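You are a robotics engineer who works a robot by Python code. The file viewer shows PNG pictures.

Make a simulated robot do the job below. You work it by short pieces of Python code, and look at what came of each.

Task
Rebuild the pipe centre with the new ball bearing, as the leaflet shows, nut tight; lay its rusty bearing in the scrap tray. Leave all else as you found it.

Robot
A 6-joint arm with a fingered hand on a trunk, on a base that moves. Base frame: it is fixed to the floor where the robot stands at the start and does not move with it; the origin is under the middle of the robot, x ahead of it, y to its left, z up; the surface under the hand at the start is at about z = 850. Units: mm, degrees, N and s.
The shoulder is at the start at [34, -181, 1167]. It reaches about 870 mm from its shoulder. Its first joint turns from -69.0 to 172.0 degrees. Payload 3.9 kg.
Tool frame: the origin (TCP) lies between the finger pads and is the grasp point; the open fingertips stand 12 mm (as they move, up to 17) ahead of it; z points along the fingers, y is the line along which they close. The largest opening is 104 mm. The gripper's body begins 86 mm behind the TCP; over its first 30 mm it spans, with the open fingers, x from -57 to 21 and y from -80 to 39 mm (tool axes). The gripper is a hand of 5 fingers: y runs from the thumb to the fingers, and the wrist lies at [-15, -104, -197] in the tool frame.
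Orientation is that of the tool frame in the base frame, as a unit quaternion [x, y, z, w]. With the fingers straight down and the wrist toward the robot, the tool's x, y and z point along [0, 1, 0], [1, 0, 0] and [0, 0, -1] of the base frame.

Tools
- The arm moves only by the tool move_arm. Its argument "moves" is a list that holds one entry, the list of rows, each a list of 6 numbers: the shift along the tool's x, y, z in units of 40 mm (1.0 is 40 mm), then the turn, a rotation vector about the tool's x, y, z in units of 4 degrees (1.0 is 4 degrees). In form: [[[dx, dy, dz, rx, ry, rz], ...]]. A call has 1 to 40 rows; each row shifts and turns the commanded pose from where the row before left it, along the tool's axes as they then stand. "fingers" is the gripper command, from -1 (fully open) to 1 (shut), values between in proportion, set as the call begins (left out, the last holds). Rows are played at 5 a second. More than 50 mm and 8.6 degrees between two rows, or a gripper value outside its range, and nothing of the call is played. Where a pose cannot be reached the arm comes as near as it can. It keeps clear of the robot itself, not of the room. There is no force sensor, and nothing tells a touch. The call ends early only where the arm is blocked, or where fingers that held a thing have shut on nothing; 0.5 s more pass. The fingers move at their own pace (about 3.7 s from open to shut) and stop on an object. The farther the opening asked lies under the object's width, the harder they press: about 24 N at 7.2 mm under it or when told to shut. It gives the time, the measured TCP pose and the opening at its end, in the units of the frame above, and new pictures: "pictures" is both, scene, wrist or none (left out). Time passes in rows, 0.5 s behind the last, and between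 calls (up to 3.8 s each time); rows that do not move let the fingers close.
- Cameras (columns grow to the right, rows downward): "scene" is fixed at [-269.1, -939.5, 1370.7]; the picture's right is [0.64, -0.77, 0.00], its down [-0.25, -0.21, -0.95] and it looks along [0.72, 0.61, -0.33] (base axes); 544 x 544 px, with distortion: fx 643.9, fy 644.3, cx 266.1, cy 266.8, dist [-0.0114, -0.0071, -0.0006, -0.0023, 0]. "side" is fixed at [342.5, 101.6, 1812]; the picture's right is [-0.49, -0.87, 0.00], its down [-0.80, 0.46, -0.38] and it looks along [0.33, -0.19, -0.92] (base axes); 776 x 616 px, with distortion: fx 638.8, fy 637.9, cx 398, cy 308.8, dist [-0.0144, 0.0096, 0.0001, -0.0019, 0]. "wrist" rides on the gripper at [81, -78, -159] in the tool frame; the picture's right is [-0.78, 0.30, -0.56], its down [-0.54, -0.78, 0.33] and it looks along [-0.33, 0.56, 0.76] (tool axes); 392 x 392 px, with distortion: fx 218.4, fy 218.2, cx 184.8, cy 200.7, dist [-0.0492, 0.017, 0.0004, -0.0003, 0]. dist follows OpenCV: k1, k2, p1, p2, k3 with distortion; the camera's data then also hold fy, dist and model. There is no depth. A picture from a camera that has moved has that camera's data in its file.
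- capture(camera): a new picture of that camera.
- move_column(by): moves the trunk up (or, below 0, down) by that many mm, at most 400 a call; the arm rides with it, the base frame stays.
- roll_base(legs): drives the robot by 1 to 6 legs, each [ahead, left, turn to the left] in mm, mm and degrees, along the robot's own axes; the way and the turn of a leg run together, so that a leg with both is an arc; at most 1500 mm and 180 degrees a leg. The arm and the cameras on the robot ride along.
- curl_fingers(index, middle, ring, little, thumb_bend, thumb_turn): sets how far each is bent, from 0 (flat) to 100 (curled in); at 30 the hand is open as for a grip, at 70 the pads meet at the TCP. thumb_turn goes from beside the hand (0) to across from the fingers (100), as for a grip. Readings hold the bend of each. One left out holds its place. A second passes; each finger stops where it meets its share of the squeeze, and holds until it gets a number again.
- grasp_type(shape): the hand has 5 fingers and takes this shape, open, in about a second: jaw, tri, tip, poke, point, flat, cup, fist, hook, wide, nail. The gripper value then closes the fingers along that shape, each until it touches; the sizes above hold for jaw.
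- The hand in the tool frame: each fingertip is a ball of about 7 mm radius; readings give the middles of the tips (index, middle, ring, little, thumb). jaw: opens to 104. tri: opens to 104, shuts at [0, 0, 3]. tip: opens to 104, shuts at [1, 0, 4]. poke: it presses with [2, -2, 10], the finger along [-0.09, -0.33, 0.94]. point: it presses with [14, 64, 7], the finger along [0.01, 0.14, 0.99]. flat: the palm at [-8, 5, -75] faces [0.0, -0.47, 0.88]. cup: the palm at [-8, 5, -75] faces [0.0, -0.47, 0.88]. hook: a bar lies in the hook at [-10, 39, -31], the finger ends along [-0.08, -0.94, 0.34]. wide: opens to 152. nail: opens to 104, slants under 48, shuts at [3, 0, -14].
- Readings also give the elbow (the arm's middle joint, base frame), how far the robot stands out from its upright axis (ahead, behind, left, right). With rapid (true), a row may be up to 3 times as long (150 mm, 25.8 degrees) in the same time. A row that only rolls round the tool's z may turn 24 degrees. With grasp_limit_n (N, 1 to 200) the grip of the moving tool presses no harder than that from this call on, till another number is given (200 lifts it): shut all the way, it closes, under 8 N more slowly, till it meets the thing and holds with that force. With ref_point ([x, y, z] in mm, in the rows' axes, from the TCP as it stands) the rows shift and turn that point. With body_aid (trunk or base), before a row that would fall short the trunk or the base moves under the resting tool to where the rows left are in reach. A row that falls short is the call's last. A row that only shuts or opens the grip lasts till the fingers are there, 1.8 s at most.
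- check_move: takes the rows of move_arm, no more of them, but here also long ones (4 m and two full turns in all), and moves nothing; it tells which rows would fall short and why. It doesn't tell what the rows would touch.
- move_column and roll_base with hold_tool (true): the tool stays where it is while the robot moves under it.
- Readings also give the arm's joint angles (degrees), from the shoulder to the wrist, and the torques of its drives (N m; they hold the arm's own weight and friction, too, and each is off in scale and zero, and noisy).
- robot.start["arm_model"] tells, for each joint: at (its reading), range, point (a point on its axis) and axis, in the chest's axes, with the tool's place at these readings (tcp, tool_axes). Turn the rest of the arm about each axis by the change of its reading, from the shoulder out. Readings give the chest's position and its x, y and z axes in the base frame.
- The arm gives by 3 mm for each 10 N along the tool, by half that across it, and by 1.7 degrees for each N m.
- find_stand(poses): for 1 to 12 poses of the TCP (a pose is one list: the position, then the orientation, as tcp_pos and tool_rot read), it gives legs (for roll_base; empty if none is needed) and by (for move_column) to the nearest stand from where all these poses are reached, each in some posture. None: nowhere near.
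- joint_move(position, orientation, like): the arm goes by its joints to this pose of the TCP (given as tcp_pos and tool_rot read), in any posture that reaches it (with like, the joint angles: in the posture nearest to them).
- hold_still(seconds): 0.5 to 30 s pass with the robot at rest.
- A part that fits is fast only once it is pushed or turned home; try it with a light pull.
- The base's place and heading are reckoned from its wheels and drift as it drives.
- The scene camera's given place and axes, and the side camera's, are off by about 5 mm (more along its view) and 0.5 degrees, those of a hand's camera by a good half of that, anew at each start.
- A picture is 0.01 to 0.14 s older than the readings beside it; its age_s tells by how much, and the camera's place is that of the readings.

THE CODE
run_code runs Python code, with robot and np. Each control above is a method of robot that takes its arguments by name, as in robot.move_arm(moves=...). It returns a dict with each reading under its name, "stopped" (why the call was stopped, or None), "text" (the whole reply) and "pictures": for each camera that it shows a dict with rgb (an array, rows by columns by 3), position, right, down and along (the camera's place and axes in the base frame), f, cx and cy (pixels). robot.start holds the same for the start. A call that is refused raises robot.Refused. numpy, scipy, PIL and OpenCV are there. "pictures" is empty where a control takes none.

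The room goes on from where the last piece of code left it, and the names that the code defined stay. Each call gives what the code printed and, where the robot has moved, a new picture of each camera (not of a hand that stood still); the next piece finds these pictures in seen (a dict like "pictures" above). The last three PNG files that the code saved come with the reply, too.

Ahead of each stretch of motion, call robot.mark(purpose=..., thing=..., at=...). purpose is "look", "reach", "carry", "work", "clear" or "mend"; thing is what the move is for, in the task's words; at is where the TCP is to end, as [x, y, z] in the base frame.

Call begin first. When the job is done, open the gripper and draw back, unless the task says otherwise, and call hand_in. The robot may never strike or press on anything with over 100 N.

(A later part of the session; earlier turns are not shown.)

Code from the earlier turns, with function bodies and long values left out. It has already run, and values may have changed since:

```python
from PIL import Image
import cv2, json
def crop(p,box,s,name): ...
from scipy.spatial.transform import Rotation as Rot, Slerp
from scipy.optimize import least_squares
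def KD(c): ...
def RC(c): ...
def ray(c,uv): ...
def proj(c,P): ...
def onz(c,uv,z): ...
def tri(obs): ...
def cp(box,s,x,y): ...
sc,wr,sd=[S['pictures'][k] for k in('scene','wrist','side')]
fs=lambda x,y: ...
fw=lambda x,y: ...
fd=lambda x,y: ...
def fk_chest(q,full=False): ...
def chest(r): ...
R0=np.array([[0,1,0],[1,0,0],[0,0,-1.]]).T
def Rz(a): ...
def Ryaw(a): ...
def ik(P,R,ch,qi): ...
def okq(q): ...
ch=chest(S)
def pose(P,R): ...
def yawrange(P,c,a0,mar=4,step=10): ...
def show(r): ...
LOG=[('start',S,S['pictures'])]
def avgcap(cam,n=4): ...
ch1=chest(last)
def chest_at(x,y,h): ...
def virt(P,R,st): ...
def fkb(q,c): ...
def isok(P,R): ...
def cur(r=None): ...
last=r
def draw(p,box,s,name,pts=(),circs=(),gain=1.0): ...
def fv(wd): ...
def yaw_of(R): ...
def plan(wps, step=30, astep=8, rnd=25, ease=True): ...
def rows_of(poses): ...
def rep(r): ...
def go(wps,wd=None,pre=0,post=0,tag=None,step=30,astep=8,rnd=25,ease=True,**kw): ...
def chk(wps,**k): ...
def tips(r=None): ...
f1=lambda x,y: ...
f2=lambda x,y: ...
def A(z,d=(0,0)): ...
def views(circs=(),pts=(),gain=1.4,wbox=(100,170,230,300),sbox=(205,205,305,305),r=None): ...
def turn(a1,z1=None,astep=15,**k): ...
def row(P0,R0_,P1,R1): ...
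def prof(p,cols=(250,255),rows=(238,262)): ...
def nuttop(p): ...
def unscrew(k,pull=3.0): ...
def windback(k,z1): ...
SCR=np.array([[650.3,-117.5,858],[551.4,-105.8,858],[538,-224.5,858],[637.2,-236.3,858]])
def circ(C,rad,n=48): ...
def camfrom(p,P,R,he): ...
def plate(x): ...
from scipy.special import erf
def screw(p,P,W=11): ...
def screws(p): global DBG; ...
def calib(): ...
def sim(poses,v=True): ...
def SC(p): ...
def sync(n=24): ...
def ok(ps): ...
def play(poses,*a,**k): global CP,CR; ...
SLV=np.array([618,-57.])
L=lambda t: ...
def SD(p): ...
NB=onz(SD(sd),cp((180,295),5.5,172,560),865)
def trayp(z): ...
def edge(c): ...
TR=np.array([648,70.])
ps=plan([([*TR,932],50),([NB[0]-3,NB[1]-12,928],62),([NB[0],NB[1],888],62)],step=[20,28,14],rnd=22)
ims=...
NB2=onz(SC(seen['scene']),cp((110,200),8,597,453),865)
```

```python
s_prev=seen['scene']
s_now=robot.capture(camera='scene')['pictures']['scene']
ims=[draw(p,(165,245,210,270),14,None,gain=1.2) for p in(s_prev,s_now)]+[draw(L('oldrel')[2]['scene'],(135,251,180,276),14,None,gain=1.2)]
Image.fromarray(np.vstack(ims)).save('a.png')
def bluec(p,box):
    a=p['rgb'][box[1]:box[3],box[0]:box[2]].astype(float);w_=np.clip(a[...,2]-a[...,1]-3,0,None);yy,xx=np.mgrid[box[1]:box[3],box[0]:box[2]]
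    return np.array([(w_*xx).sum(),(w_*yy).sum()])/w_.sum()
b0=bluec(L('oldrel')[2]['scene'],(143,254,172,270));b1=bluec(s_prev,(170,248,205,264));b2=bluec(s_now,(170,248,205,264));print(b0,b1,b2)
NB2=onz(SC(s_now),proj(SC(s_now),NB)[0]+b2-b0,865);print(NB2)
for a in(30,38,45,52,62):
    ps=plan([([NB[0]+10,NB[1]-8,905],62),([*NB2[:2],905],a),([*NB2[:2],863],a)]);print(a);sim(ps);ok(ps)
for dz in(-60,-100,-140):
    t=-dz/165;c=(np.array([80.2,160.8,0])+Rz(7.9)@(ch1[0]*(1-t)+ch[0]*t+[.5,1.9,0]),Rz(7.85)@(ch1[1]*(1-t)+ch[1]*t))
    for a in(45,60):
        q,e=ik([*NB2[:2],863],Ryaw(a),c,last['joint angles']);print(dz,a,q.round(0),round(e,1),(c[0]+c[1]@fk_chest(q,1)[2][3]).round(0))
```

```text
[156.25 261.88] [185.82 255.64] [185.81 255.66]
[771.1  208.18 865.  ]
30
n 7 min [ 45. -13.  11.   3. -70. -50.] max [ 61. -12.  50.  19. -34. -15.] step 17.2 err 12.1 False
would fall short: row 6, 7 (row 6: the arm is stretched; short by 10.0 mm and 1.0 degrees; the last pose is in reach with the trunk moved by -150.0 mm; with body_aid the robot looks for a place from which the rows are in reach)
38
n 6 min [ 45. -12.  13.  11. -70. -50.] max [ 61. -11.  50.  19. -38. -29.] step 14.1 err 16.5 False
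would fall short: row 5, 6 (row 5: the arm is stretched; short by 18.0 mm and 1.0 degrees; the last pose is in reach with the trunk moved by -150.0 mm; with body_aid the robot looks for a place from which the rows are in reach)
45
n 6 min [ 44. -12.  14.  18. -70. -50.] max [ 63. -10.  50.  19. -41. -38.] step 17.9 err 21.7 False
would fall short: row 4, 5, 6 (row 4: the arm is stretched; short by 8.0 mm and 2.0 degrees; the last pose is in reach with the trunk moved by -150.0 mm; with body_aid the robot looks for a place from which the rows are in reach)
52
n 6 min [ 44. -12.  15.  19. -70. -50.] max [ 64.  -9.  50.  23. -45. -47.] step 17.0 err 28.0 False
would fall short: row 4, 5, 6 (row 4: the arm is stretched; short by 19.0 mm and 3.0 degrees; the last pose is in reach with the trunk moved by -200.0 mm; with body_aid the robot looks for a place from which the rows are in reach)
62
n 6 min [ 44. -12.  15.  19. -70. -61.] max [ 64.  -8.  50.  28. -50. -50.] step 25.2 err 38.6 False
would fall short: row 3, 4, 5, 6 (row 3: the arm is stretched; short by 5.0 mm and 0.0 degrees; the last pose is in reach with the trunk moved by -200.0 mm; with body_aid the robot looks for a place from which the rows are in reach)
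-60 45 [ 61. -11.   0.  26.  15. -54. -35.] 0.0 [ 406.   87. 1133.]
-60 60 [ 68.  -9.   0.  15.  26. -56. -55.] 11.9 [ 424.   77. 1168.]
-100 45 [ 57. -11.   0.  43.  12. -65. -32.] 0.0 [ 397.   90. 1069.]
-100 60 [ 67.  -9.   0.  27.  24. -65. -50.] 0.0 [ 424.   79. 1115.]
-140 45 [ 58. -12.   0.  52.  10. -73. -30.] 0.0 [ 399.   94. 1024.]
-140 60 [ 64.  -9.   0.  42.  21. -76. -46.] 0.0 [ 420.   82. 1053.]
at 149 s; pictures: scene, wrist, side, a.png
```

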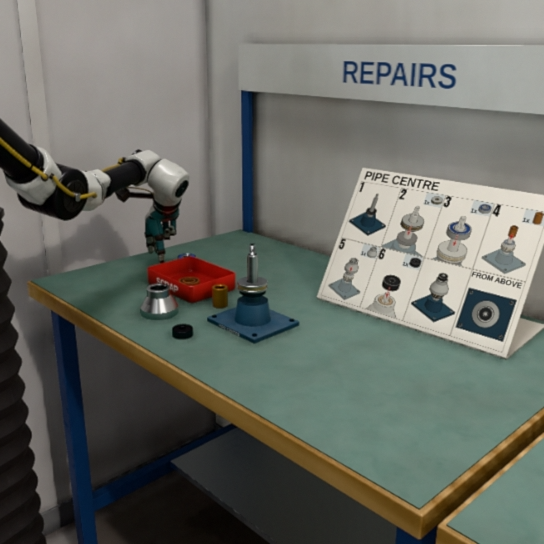

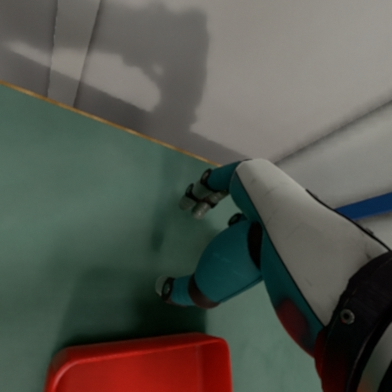

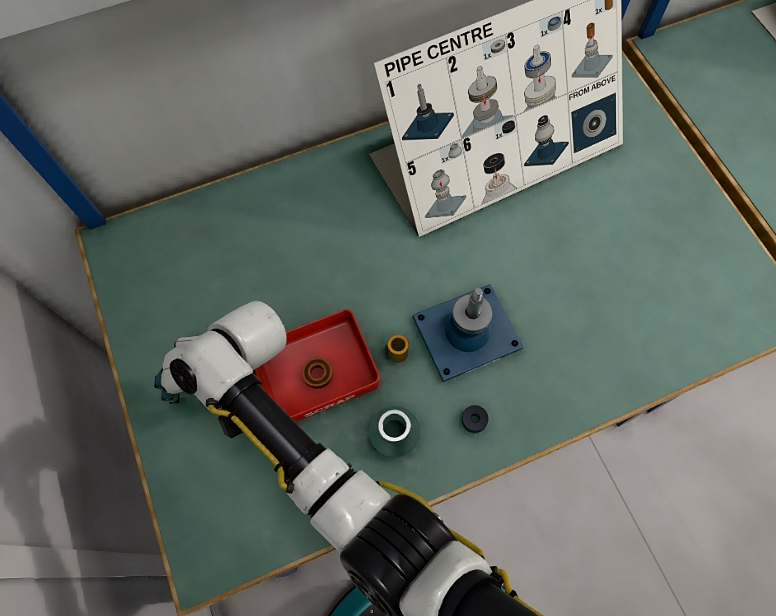

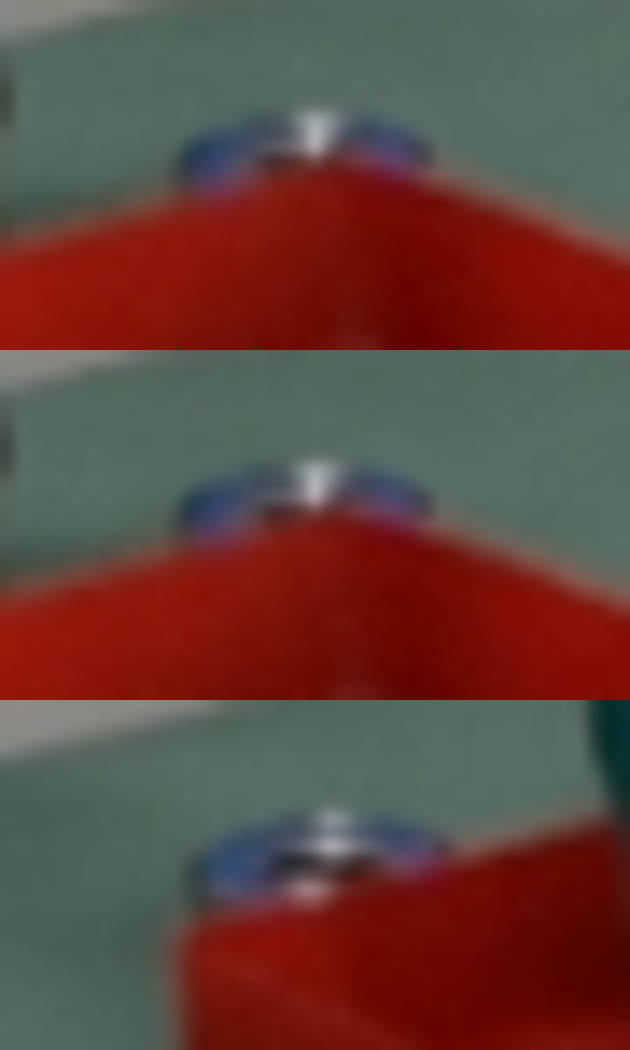

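```python
robot.mark(purpose='reach',thing='new ball bearing',at=[float(NB2[0]),float(NB2[1]),864])
ps=plan([([NB[0]+8,NB[1]-3,915],60),([748,208,925],52)],step=16,rnd=20);sim(ps)
r=play(ps,tag='tonew')
r=robot.move_column(by=-135,hold_tool=True);last=r;print(r['text'])
CP,CR=sync();print(CP,yaw_of(CR),CR[:,2]*57.3)
```

```text
n 6 min [ 43. -13.  36.  17. -71. -49.] max [ 55. -10.  53.  18. -62. -42.] step 5.8 err 0.0 True
t 150.9 stop None cmd [748. 208. 925.] 52.0 err [-0.8  0.7 -1.9] [ 0.1 -0.  -0.2] w 63.3
   tips [[7.7, 37.7, 3.9], [-8.0, 38.2, 3.7], [-0.5, -38.8, 2.5]] q [53.6, -10.7, 0.0, 37.8, 16.9, -62.2, -41.2] tq [20.59, -2.53, -0.08, 7.14, -0.32, 0.72, 0.12] [-439.0, 18.0]
clock: 153.7
tcp_pos: [746.8, 209.0, 925.3]
tool_rot: [0.326, 0.945, 0.002, 0.001]
grip_width: 63.3
shape: tri
bend: [46.0, 46.0, 95.0, 96.0, 46.0, 100.0]
fingertips: [[7.7, 37.7, 3.9], [-8.0, 38.2, 3.7], [-24.7, -6.8, -55.3], [-35.6, -8.0, -62.2], [-0.5, -38.8, 2.5]]
joint angles: [56.6, -12.9, 0.0, 64.4, 12.9, -87.1, -33.1]
joint torques: [20.24, -2.37, -0.22, 6.2, -0.29, 0.76, 0.08]
elbow: [393.7, 98.3, 1028.6]
trunk travel left (down, up): [-304.0, 153.0]
robot x, y, heading: [80.2, 160.8, 8.1]
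stands out: [728.0, 319.0, 287.0, 284.0]
chest position: [71.4, 159.9, 1200.7]
chest axes: [[0.9886, 0.1362, -0.0648], [-0.1364, 0.9907, 0.0013], [0.0643, 0.0075, 0.9979]]
sync rms 0.28
[747.4  208.35 924.21] 52.03789901987181 [ -0.01   0.   -57.3 ]
at 154 s; pictures: scene, wrist, side
```

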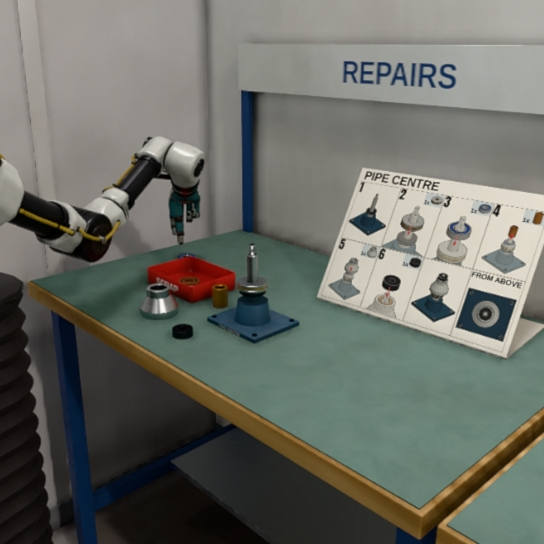

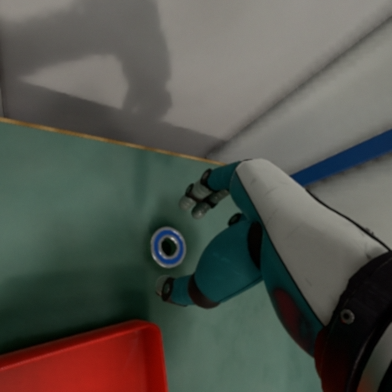

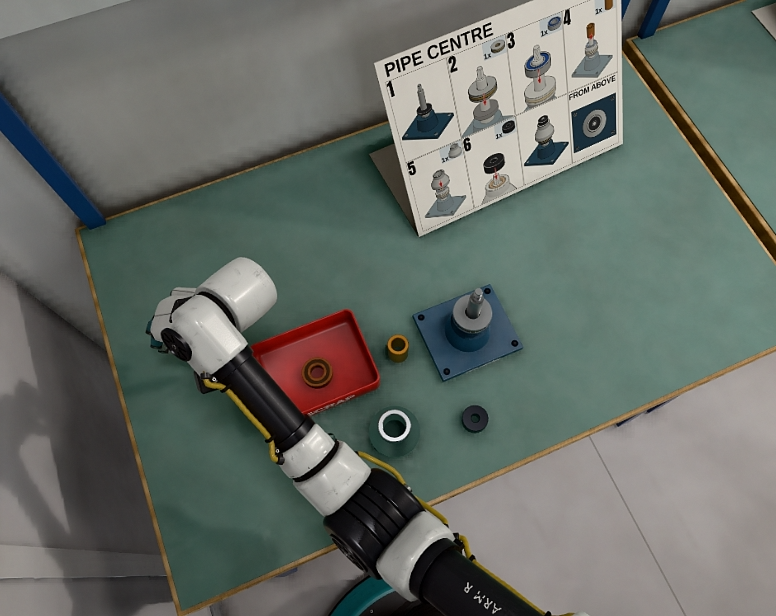

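```python
def pixrays(c,G):
    K,D=KD(c);n=cv2.undistortPoints(G.reshape(-1,1,2).astype(float),K,D)[:,0];return np.c_[n,np.ones(len(n))]@RC(c)
def ringfit(c,C0,full=False,rr_=(14.3,20.3),feat=None,rmax=23,rmin=11.5):
    feat=feat or (lambda a:(a[:,2]-a[:,0])/(a.sum(1)+30))
    C=np.array(C0,float);u=proj(c,C)[0].astype(int);yy,xx=np.mgrid[u[1]-36:u[1]+37,u[0]-36:u[0]+37];G=np.c_[xx.ravel(),yy.ravel()]
    v=feat(c['rgb'][G[:,1],G[:,0]].astype(float));d=pixrays(c,G);o=np.array(c['position'])
    def rad(Cc,n,m=slice(None)):
        t=((Cc-o)@n)/(d[m]@n);return np.linalg.norm(o+d[m]*t[:,None]-Cc,axis=1)
    x=np.r_[0,0,0,0,0,rr_[0],rr_[1],1.0];free=[0,1,2,3,4,7] if full else [0,1,5,6,7]
    for it in range(4):
        r0=rad(C+x[:3],np.array([x[3],x[4],1]));m=(r0<rmax+(4 if it==0 else 0))&(r0>rmin-(4 if it==0 else 0))
        def f(y):
            z=x.copy();z[free]=y;r_=rad(C+z[:3],np.array([z[3],z[4],1]),m)
            M=.5*(erf((r_-z[5])/z[7]/1.414)-erf((r_-z[6])/z[7]/1.414));B=np.c_[M,np.ones(len(M))]
            return B@np.linalg.lstsq(B,v[m],rcond=None)[0]-v[m]
        s=least_squares(f,x[free],x_scale=np.array([1,1,1,.05,.05,1,1,1])[free]);x[free]=s.x
    return C+x[:3],np.degrees(x[3:5]),x[5:]
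w=seen['wrist'];g=onz(w,bluec(w,(148,225,190,270)),865)
o_=ringfit(w,g);print(g,o_,ringfit(L('tonew')[2]['wrist'],g));NB2=o_[0]
ok(plan([([*NB2[:2],886],52),([*NB2[:2],863],52)]))
r=go([([*NB2[:2],900],52),([*NB2[:2],885],52)],step=12,rnd=12,tag='overnew2')
o_=ringfit(r['pictures']['wrist'],NB2);print(o_)
views([(o_[0],23.5)],sbox=(135,195,235,295))
```

```text
[767.85 207.78 865.  ] (array([769.21, 208.26, 865.  ]), array([0., 0.]), array([16.86, 17.03,  1.85])) (array([767.2 , 208.98, 865.  ]), array([0., 0.]), array([16.85, 16.99,  1.83]))
every row is in reach
t 155.0 stop None cmd [769.2 208.3 885. ] 52.0 err [-0.  -0.4 -1.2] [0.  0.1 0.1] w 63.3
   tips [[7.7, 37.7, 3.9], [-8.0, 38.2, 3.7], [-0.5, -38.8, 2.5]] q [59.4, -11.3, 0.0, 51.7, 15.0, -77.7, -35.7] tq [20.45, -2.74, -0.35, 7.05, -0.31, 0.69, 0.05] [-304.0, 153.0]
(array([769.39, 208.7 , 865.  ]), array([0., 0.]), array([14.8 , 19.08,  1.27]))
at 155 s; pictures: scene, wrist, side, a.png
```

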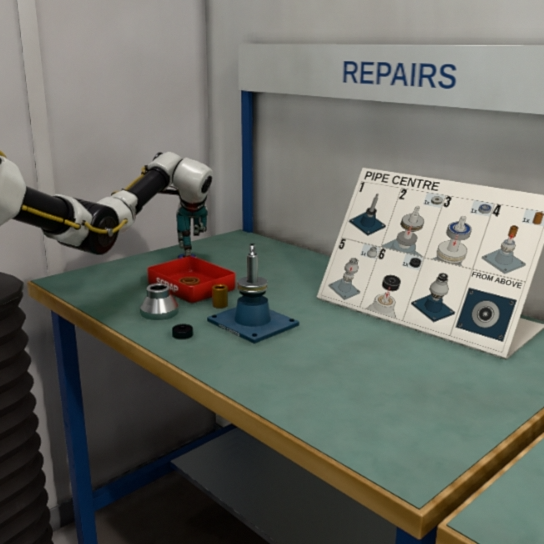

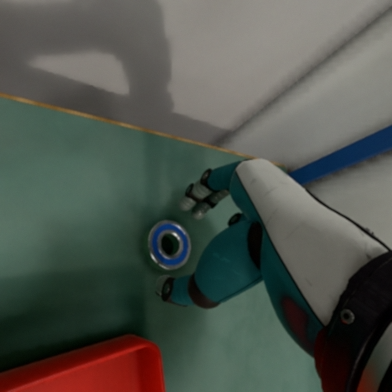

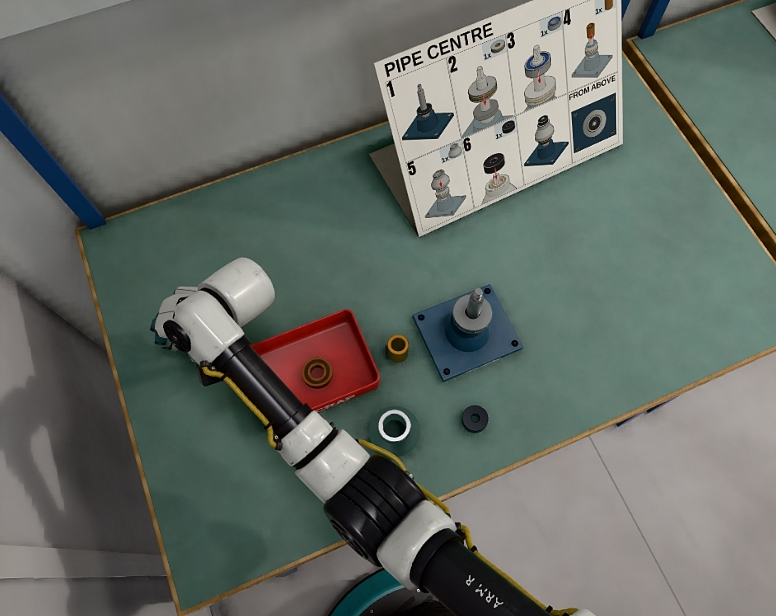

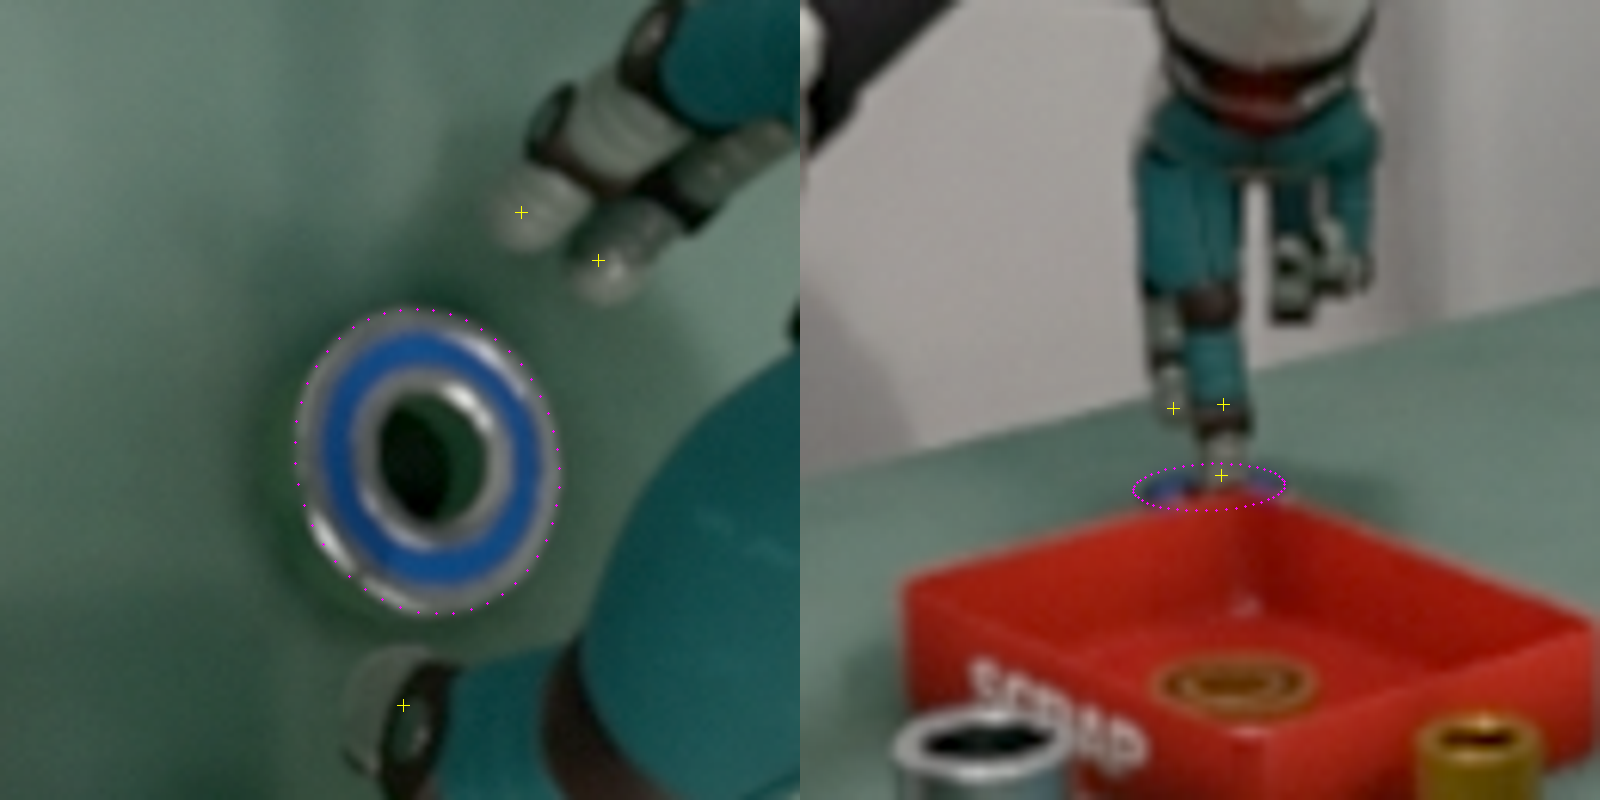

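```python
NB2=np.array([769.4,208.8,865])
r=go([([*NB2[:2],864.3],52)],step=6,tag='atnew')
o_=ringfit(r['pictures']['wrist'],NB2);print(o_)
if np.linalg.norm(o_[0]-NB2)<2.5:
    r=play([],wd=0,post=1,tag='gripnew',grasp_limit_n=16)
def cmpw(ps,box=(140,200,215,280),s=8,name='a.png',gain=1.4):
    ims=[]
    for p in ps:
        im=draw(p,box,s,None,gain=gain)
        for x in range(0,im.shape[1],10*s): im[::4,x]=255
        for y in range(0,im.shape[0],10*s): im[y,::4]=255
        ims.append(im)
    Image.fromarray(np.hstack(ims)).save(name)
cmpw([L('gripold')[2]['wrist'],L('atnew')[2]['wrist'],r['pictures']['wrist']],s=7)
```

```text
t 156.3 stop None cmd [769.4 208.8 864.3] 52.0 err [ 1.   0.1 -0.5] [0.  0.1 0.1] w 63.3
   tips [[7.7, 37.7, 3.9], [-8.0, 38.2, 3.7], [-0.5, -38.8, 2.5]] q [58.9, -11.1, 0.0, 48.9, 15.4, -74.5, -36.9] tq [20.77, -2.05, -0.02, 6.72, -0.13, 0.73, 0.04] [-304.0, 153.0]
(array([770.77, 208.92, 865.  ]), array([0., 0.]), array([14.67, 19.23,  1.27]))
t 158.3 stop None cmd [769.4 208.8 864.3] 52.0 err [ 1.1  0.1 -0.6] [0.  0.1 0.1] w 38.8
   tips [[9.0, 26.0, 3.5], [-8.7, 26.9, 4.0], [-0.6, -28.3, 3.2]] q [58.8, -11.1, 0.0, 48.9, 15.4, -74.5, -36.9] tq [21.21, -2.26, 0.04, 7.2, -0.18, 0.67, 0.08] [-304.0, 153.0]
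at 158 s; pictures: scene, wrist, side, a.png
```

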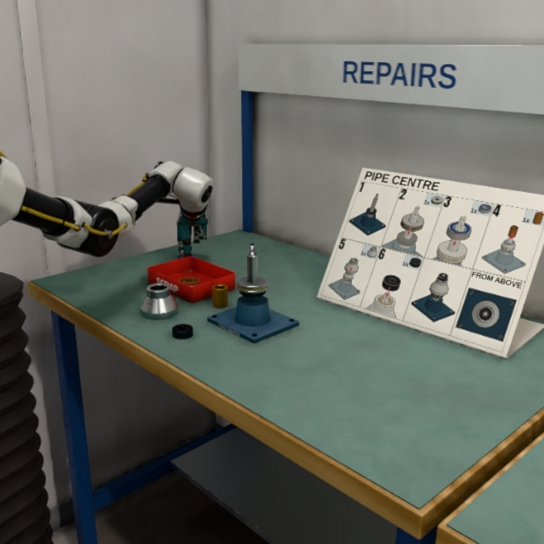

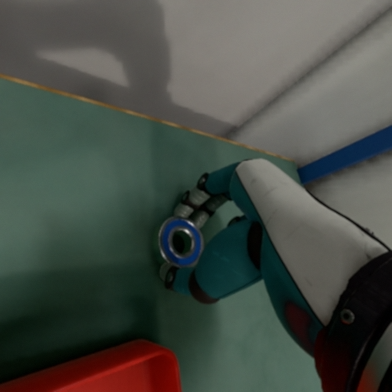

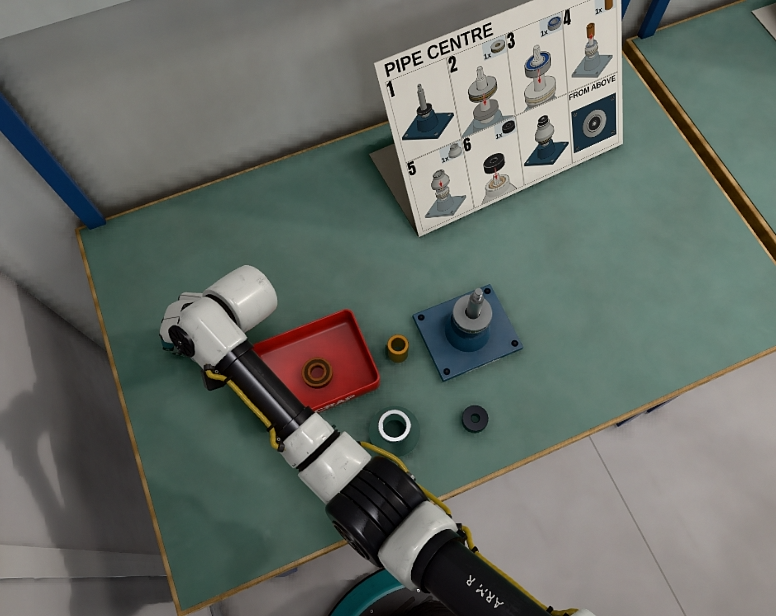

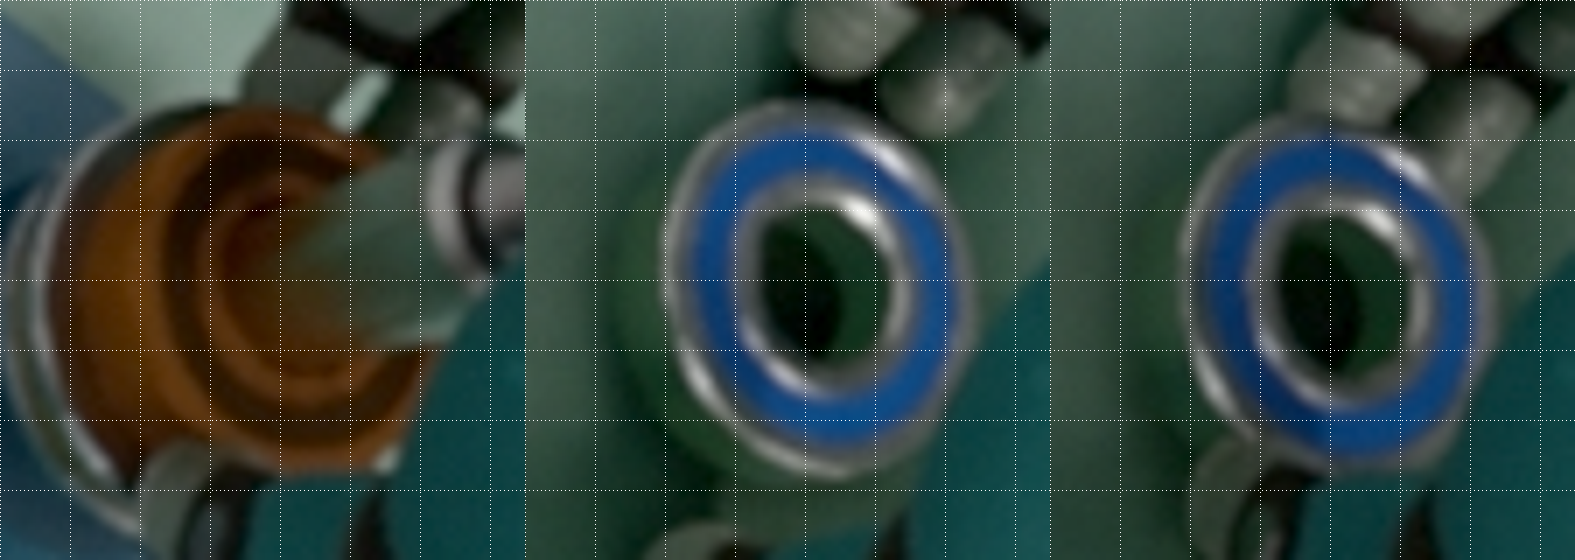

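```python
robot.mark(purpose='carry',thing='new ball bearing',at=list(map(float,A(952))))
r=robot.move_column(by=135);last=r;show(r)
CP,CR=sync();print(CP,yaw_of(CR),CR[:,2]*57.3)
if not r['stopped'] and r['grip_width']>30 and CP[2]>980:
    ps=plan([([690,40,1040],30),(A(1050,(6,22)),2),(A(1032,(.3,.3)),0)],step=[34,34,12],rnd=20);sim(ps)
    r=play(ps,tag='newover')
    views([(A(1033),23.5),(A(1019),23.5),(A(1011.5),4.5),(A(990.5),10)])
```

```text
{'stopped': None, 'clock': 160.6, 'tcp_pos': [770.3, 208.1, 998.5], 'tool_rot': [0.325, 0.946, 0.0, -0.001], 'grip_width': 38.4, 'shape': 'tri', 'bend': [55.0, 55.0, 100.0, 100.0, 55.0, 100.0], 'fingertips': [[9.0, 26.0, 3.5], [-8.7, 26.9, 4.0], [-25.3, -4.9, -65.1], [-36.7, -5.9, -70.0], [-0.6, -28.3, 3.2]], 'joint angles': [61.0, -10.4, 0.0, 37.5, 17.1, -68.8, -38.4], 'joint torques': [21.37, -1.76, -0.06, 6.95, -0.32, 0.66, 0.13], 'trunk travel left (down, up)': [-439.0, 18.0]}
sync rms 0.29
[769.4  208.68 999.16] 52.009142155654054 [ -0.01   0.   -57.3 ]
n 16 min [  7. -10.  46.  14. -95. -36.] max [ 57.  45. 116.  34. -73.  25.] step 12.8 err 0.0 True
t 164.8 stop None cmd [ 594.3 -169.4 1032. ] 0.0 err [ 0.1 -0.4 -0.2] [0.2 0.  0.3] w 38.4
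   tips [[9.0, 26.0, 3.5], [-8.7, 26.9, 4.0], [-0.6, -28.3, 3.2]] q [7.6, 44.0, 0.0, 115.8, 33.6, -81.7, 24.6] tq [10.68, 9.62, -0.14, 4.45, -1.15, 0.76, 0.05] [-439.0, 18.0]
at 165 s; pictures: scene, wrist, side, a.png
```

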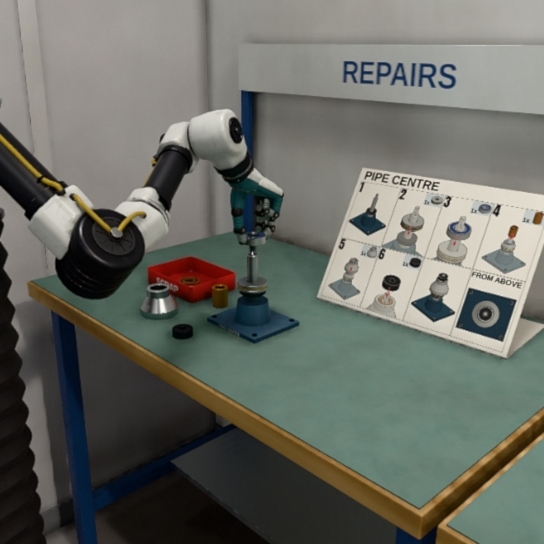

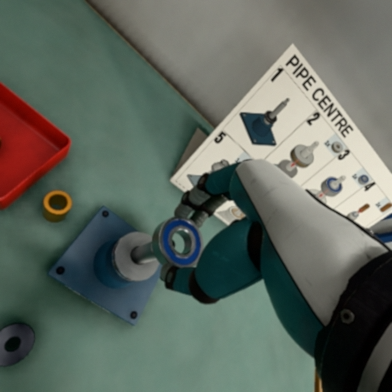

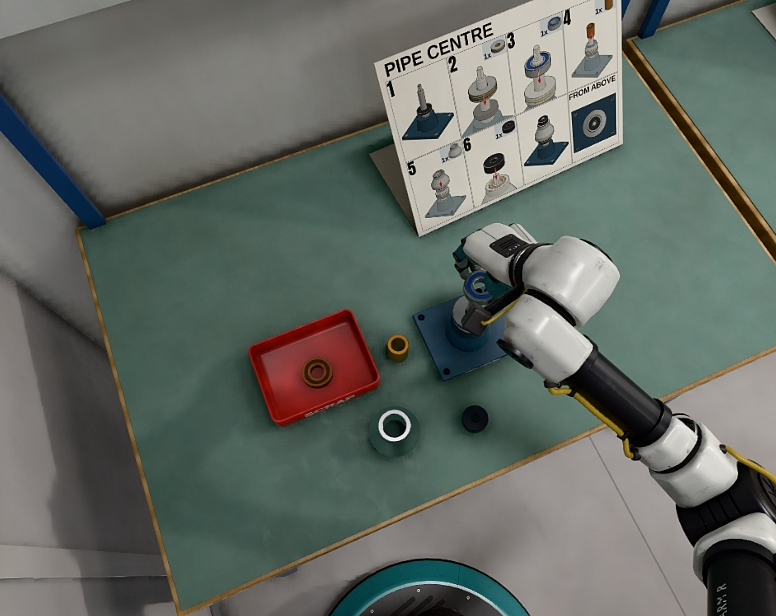

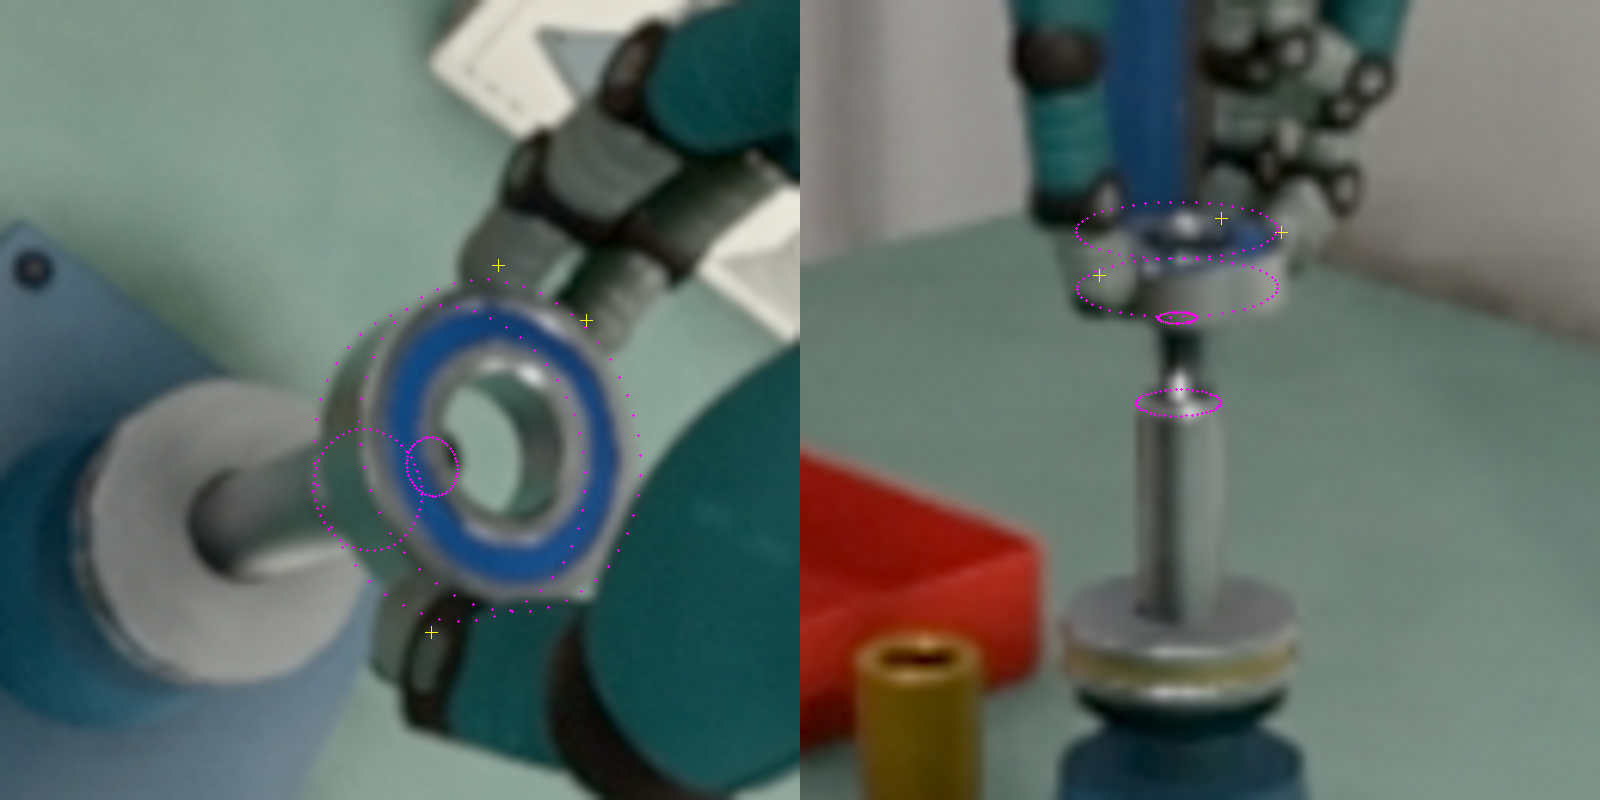

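```python
LOG.append(('newover_s',last,dict(seen)))
SCR0=SCR.copy();SP=plate([594.0,-169.7,858,-6.3,50,60]);he0=np.zeros(6)
def loc(ent,rot=True):
    t,r_,p=ent;p=p['wrist'];s=screws(p);P,R=r_['cmd']
    if len(s)<2:return None
    def f(d):
        c=camfrom(p,P+d[:3],Rot.from_rotvec(d[3:],degrees=True).as_matrix()@R,he0)
        return np.r_[((proj(c,SP[list(s)])-np.array(list(s.values())))/.1).ravel(),d[3:]/[.03,.03,.3]]
    o=least_squares(f,np.zeros(6));return o.x,list(s),np.sqrt(np.mean(o.fun**2)).round(1)
for t in('overcone_s','atcone','gripcone','conehalf_s','oversleeve_s','atsleeve','gripsleeve','sleeveup_s','overold_s','atold','gripold_s','oldup_s','newover_s'):
    o=loc(L(t));print(t,L(t)[1]['cmd'][0],o)
def toolcam(p): return camfrom(p,np.zeros(3),R0,he0)
dark=lambda a:-a[:,0]/100
for t in('oldup_s','olddown'): print(t,ringfit(toolcam(L(t)[2]['wrist']),[0,0,0],feat=dark,rmax=21.5,rmin=12.5))
for t in('atnew','gripnew','newover_s'): print(t,ringfit(toolcam(L(t)[2]['wrist']),[0,0,0]),ringfit(toolcam(L(t)[2]['wrist']),[0,0,0],True,(14.6,19.5)))
```

```text
overcone_s [ 594.  -169.7 1030. ] (array([-2.83,  0.77,  0.92,  0.  , -0.  ,  0.13]), [0, 1, 2], np.float64(0.3))
atcone [ 594.5 -169.7  991. ] (array([-2.98,  1.07,  1.14,  0.  , -0.  ,  0.12]), [0, 1, 2], np.float64(0.2))
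gripcone [ 594.5 -169.7  991. ] (array([-2.01,  0.55,  0.22,  0.  , -0.  ,  0.11]), [0, 1, 2], np.float64(0.3))
conehalf_s [ 594.5 -169.7 1036. ] (array([-2.01,  0.56,  0.06,  0.  , -0.  ,  0.09]), [0, 1, 2], np.float64(0.3))
oversleeve_s [ 594.5 -169.7 1024. ] (array([-2.4 ,  1.21,  1.55,  0.  , -0.  , -0.07]), [0, 1, 2], np.float64(0.5))
atsleeve [ 594.3 -169.4  985. ] (array([-2.36,  0.54,  2.35,  0.01, -0.01, -0.1 ]), [0, 1, 2], np.float64(0.7))
gripsleeve [ 594.3 -169.4  985. ] (array([-2.4 ,  0.44,  0.31,  0.  , -0.01, -0.1 ]), [0, 1, 2], np.float64(0.6))
sleeveup_s [ 594.3 -169.4 1052. ] (array([-1.78,  0.82,  0.36,  0.  , -0.  , -0.06]), [0, 1, 2], np.float64(0.6))
overold_s [ 594.3 -169.4  975. ] (array([-2.35,  0.57, -0.08,  0.01, -0.01, -0.06]), [0, 1, 2], np.float64(0.7))
atold [ 594.3 -169.4  952. ] (array([-2.  ,  1.26, -0.51,  0.01, -0.01, -0.14]), [0, 1, 2], np.float64(0.7))
gripold_s [ 594.3 -169.4  952. ] (array([-2.  ,  1.35, -0.86,  0.01, -0.01, -0.14]), [0, 1, 2], np.float64(0.7))
oldup_s [ 594.3 -169.4 1010. ] (array([-2.51,  0.99, -0.35,  0.  , -0.  , -0.11]), [0, 1, 2], np.float64(0.6))
newover_s [ 594.3 -169.4 1032. ] (array([-2.39,  0.28,  0.65,  0.  , -0.  ,  0.33]), [0, 1, 2], np.float64(0.7))
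oldup_s (array([ 1.91, -1.57,  0.  ]), array([0., 0.]), array([14.75, 20.07,  0.92]))
olddown (array([ 1.28, -1.7 ,  0.  ]), array([0., 0.]), array([14.72, 20.3 ,  1.03]))
atnew (array([ 2.74, -1.44,  0.  ]), array([0., 0.]), array([14.9 , 19.53,  1.3 ])) (array([ 2.09, -0.76,  1.3 ]), array([0.15, 0.36]), array([14.6 , 19.5 ,  1.17]))
gripnew (array([ 1.01, -1.04,  0.  ]), array([0., 0.]), array([14.93, 19.7 ,  1.17])) (array([ 0.05, -0.01,  1.97]), array([0.16, 0.81]), array([14.6 , 19.5 ,  1.07]))
newover_s (array([ 1.32, -1.12,  0.  ]), array([0., 0.]), array([14.98, 19.42,  1.13])) (array([0.08, 0.2 , 2.59]), array([ 1.26, -0.81]), array([14.6 , 19.5 ,  0.99]))
at 165 s; pictures: none, as the robot has not moved
```

```python
d=(.6,.6)
r=go([(A(1010,d),0),(A(995,d),0)],step=[6,2],rnd=0,tag='newin1')
print(loc(LOG[-1]),ringfit(toolcam(r['pictures']['wrist']),[0,0,0],True,(14.6,19.5)))
views([(A(996),23.5),(A(982),23.5),(A(1011.5),4.5)])
```

```text
t 167.6 stop None cmd [ 594.6 -169.1  995. ] 0.0 err [ 0.6  0.6 -0.8] [0.2 0.2 0.3] w 38.8
   tips [[8.1, 25.8, 4.6], [-7.6, 26.0, 4.3], [0.8, -29.1, 2.4]] q [5.3, 40.0, 0.0, 112.6, 29.8, -77.8, 21.8] tq [9.89, 9.02, 0.08, 4.95, -1.07, 0.99, 0.13] [-439.0, 18.0]
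(array([-1.87,  1.06,  0.67,  0.  , -0.  ,  0.27]), [0, 1, 2], np.float64(0.4)) (array([-0.74,  1.11,  3.16]), array([1.73, 0.31]), array([14.6 , 19.5 ,  0.96]))
at 168 s; pictures: scene, wrist, side, a.png
```

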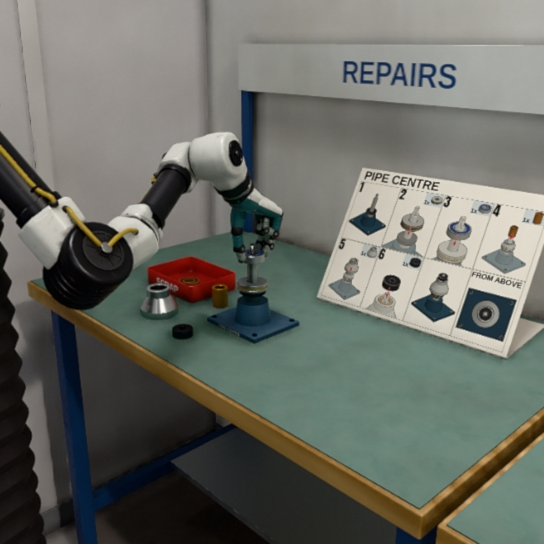

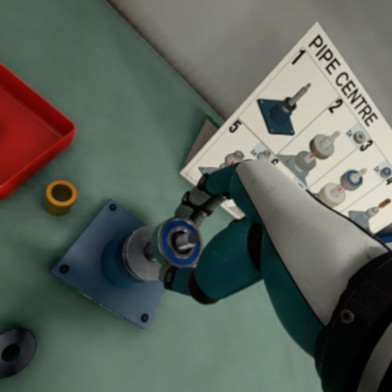

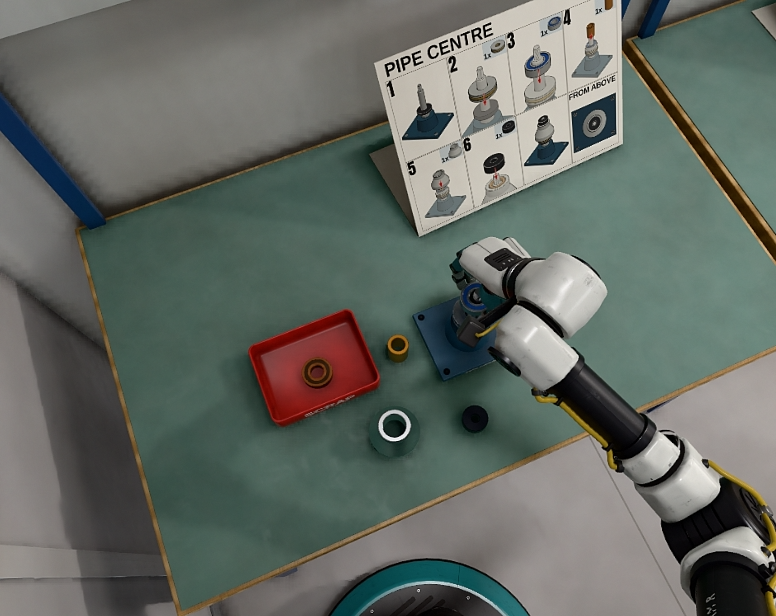

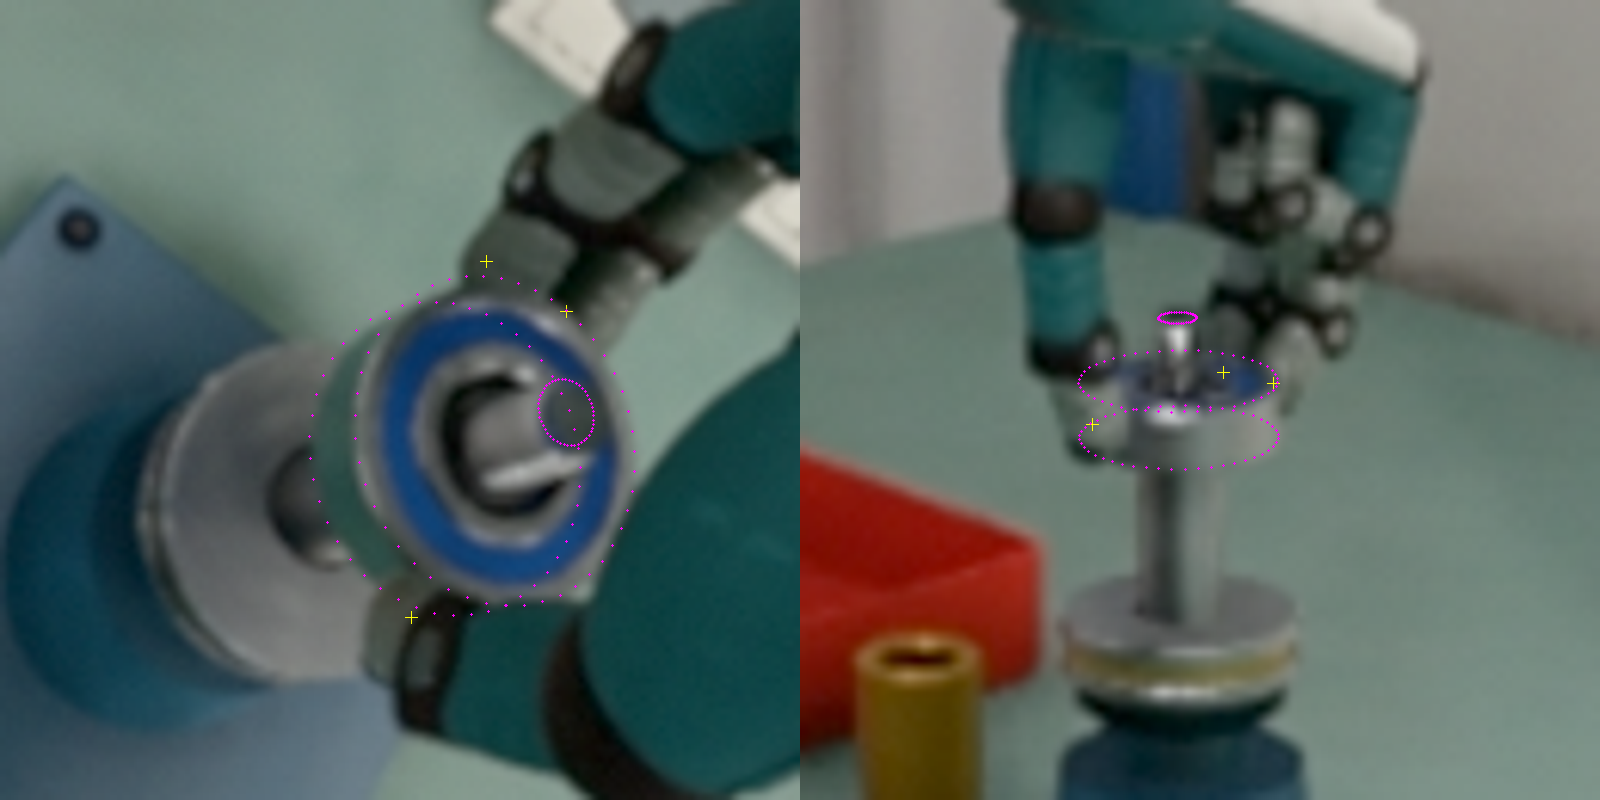

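```python
d=(.3,.4)
r=go([(A(958,d),0),(A(949.5,d),0)],step=[6,2.5],rnd=0,tag='newin2')
print(loc(LOG[-1]))
views([(A(953),23.5),(A(939),23.5),(A(1011.5),4.5)])
```

```text
t 170.0 stop None cmd [ 594.3 -169.3  949.5] 0.0 err [ 0.2 -0.   3. ] [ 0.1 -0.1  0.3] w 38.8
   tips [[8.1, 25.8, 4.6], [-7.6, 26.0, 4.3], [1.0, -27.5, 3.3]] q [3.4, 35.7, 0.0, 108.0, 26.1, -72.5, 18.4] tq [7.04, 7.52, 0.07, 3.6, -0.7, 0.48, -0.01] [-439.0, 18.0]
(array([-1.46,  1.39,  2.3 ,  0.01, -0.01,  0.24]), [0, 1, 2], np.float64(0.7))
at 170 s; pictures: scene, wrist, side, a.png
```

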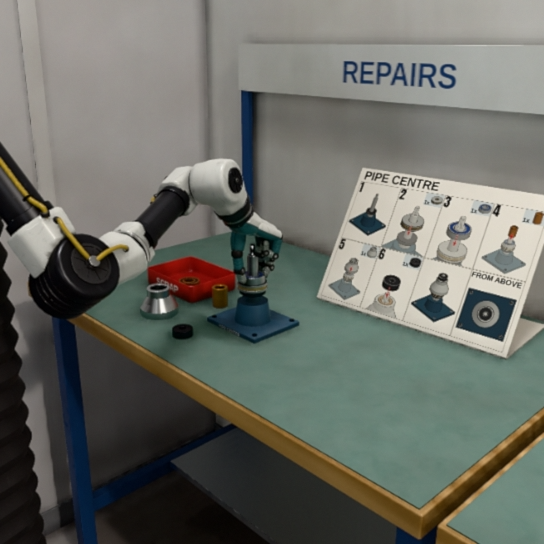

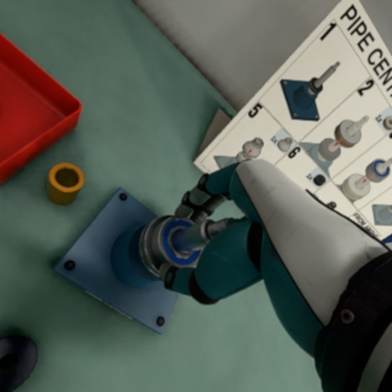

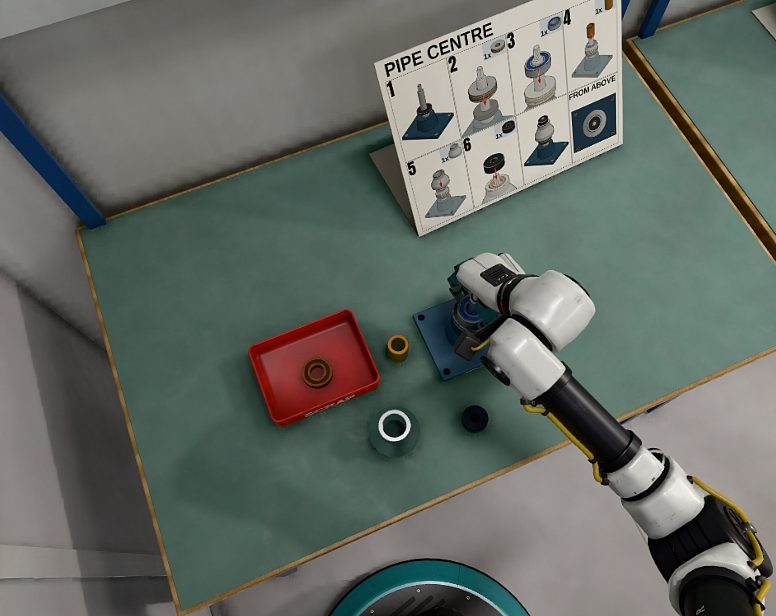

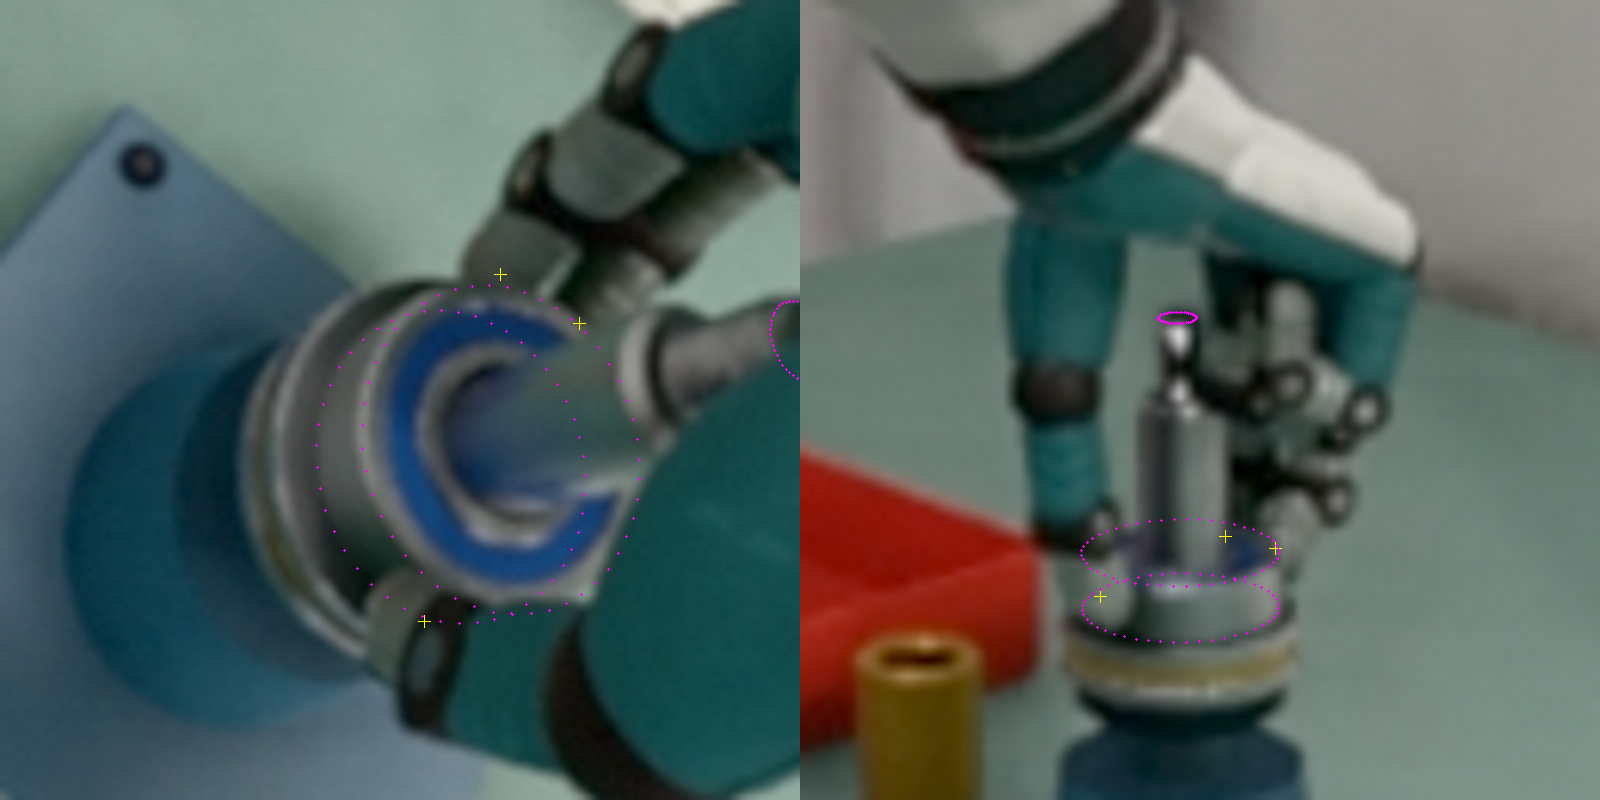

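```python
robot.mark(purpose='clear',thing='new ball bearing',at=list(map(float,A(1040))))
r=play([(A(951.5,d),Ryaw(0))],wd=58,post=1,tag='newrel')
robot.mark(purpose='reach',thing='bronze sleeve',at=[*map(float,SLV),882])
r=go([(A(1042,d),0),(A(1048,(8,45)),0),([*SLV,1020],0),([*SLV,915],0)],step=[18,24,30,26],rnd=20,tag='overslv2')
views([([*SLV,891.5],16),([*SLV,851],16),(A(953),23.5)],sbox=(185,235,285,335))
```

```text
t 170.9 stop None cmd [ 594.3 -169.3  951.5] 0.0 err [-0.7  0.3 -0.8] [0.2 0.2 0.3] w 56.2
   tips [[8.0, 36.1, 4.4], [-7.1, 36.5, 4.0], [0.9, -36.7, 3.4]] q [3.4, 35.7, 0.0, 108.0, 26.2, -72.5, 18.4] tq [9.9, 8.2, 0.0, 5.19, -0.99, 0.7, 0.06] [-439.0, 18.0]
t 174.1 stop None cmd [618. -57. 915.] 0.0 err [ 0.2 -0.1  0. ] [0.1 0.1 0.3] w 57.7
   tips [[8.0, 36.1, 4.4], [-8.3, 36.4, 3.8], [0.9, -36.7, 3.4]] q [11.6, 8.9, 0.0, 100.6, 3.6, -75.5, 8.9] tq [11.35, 2.29, -0.17, 6.72, -0.82, 0.87, 0.12] [-439.0, 18.0]
at 174 s; pictures: scene, wrist, side, a.png
```

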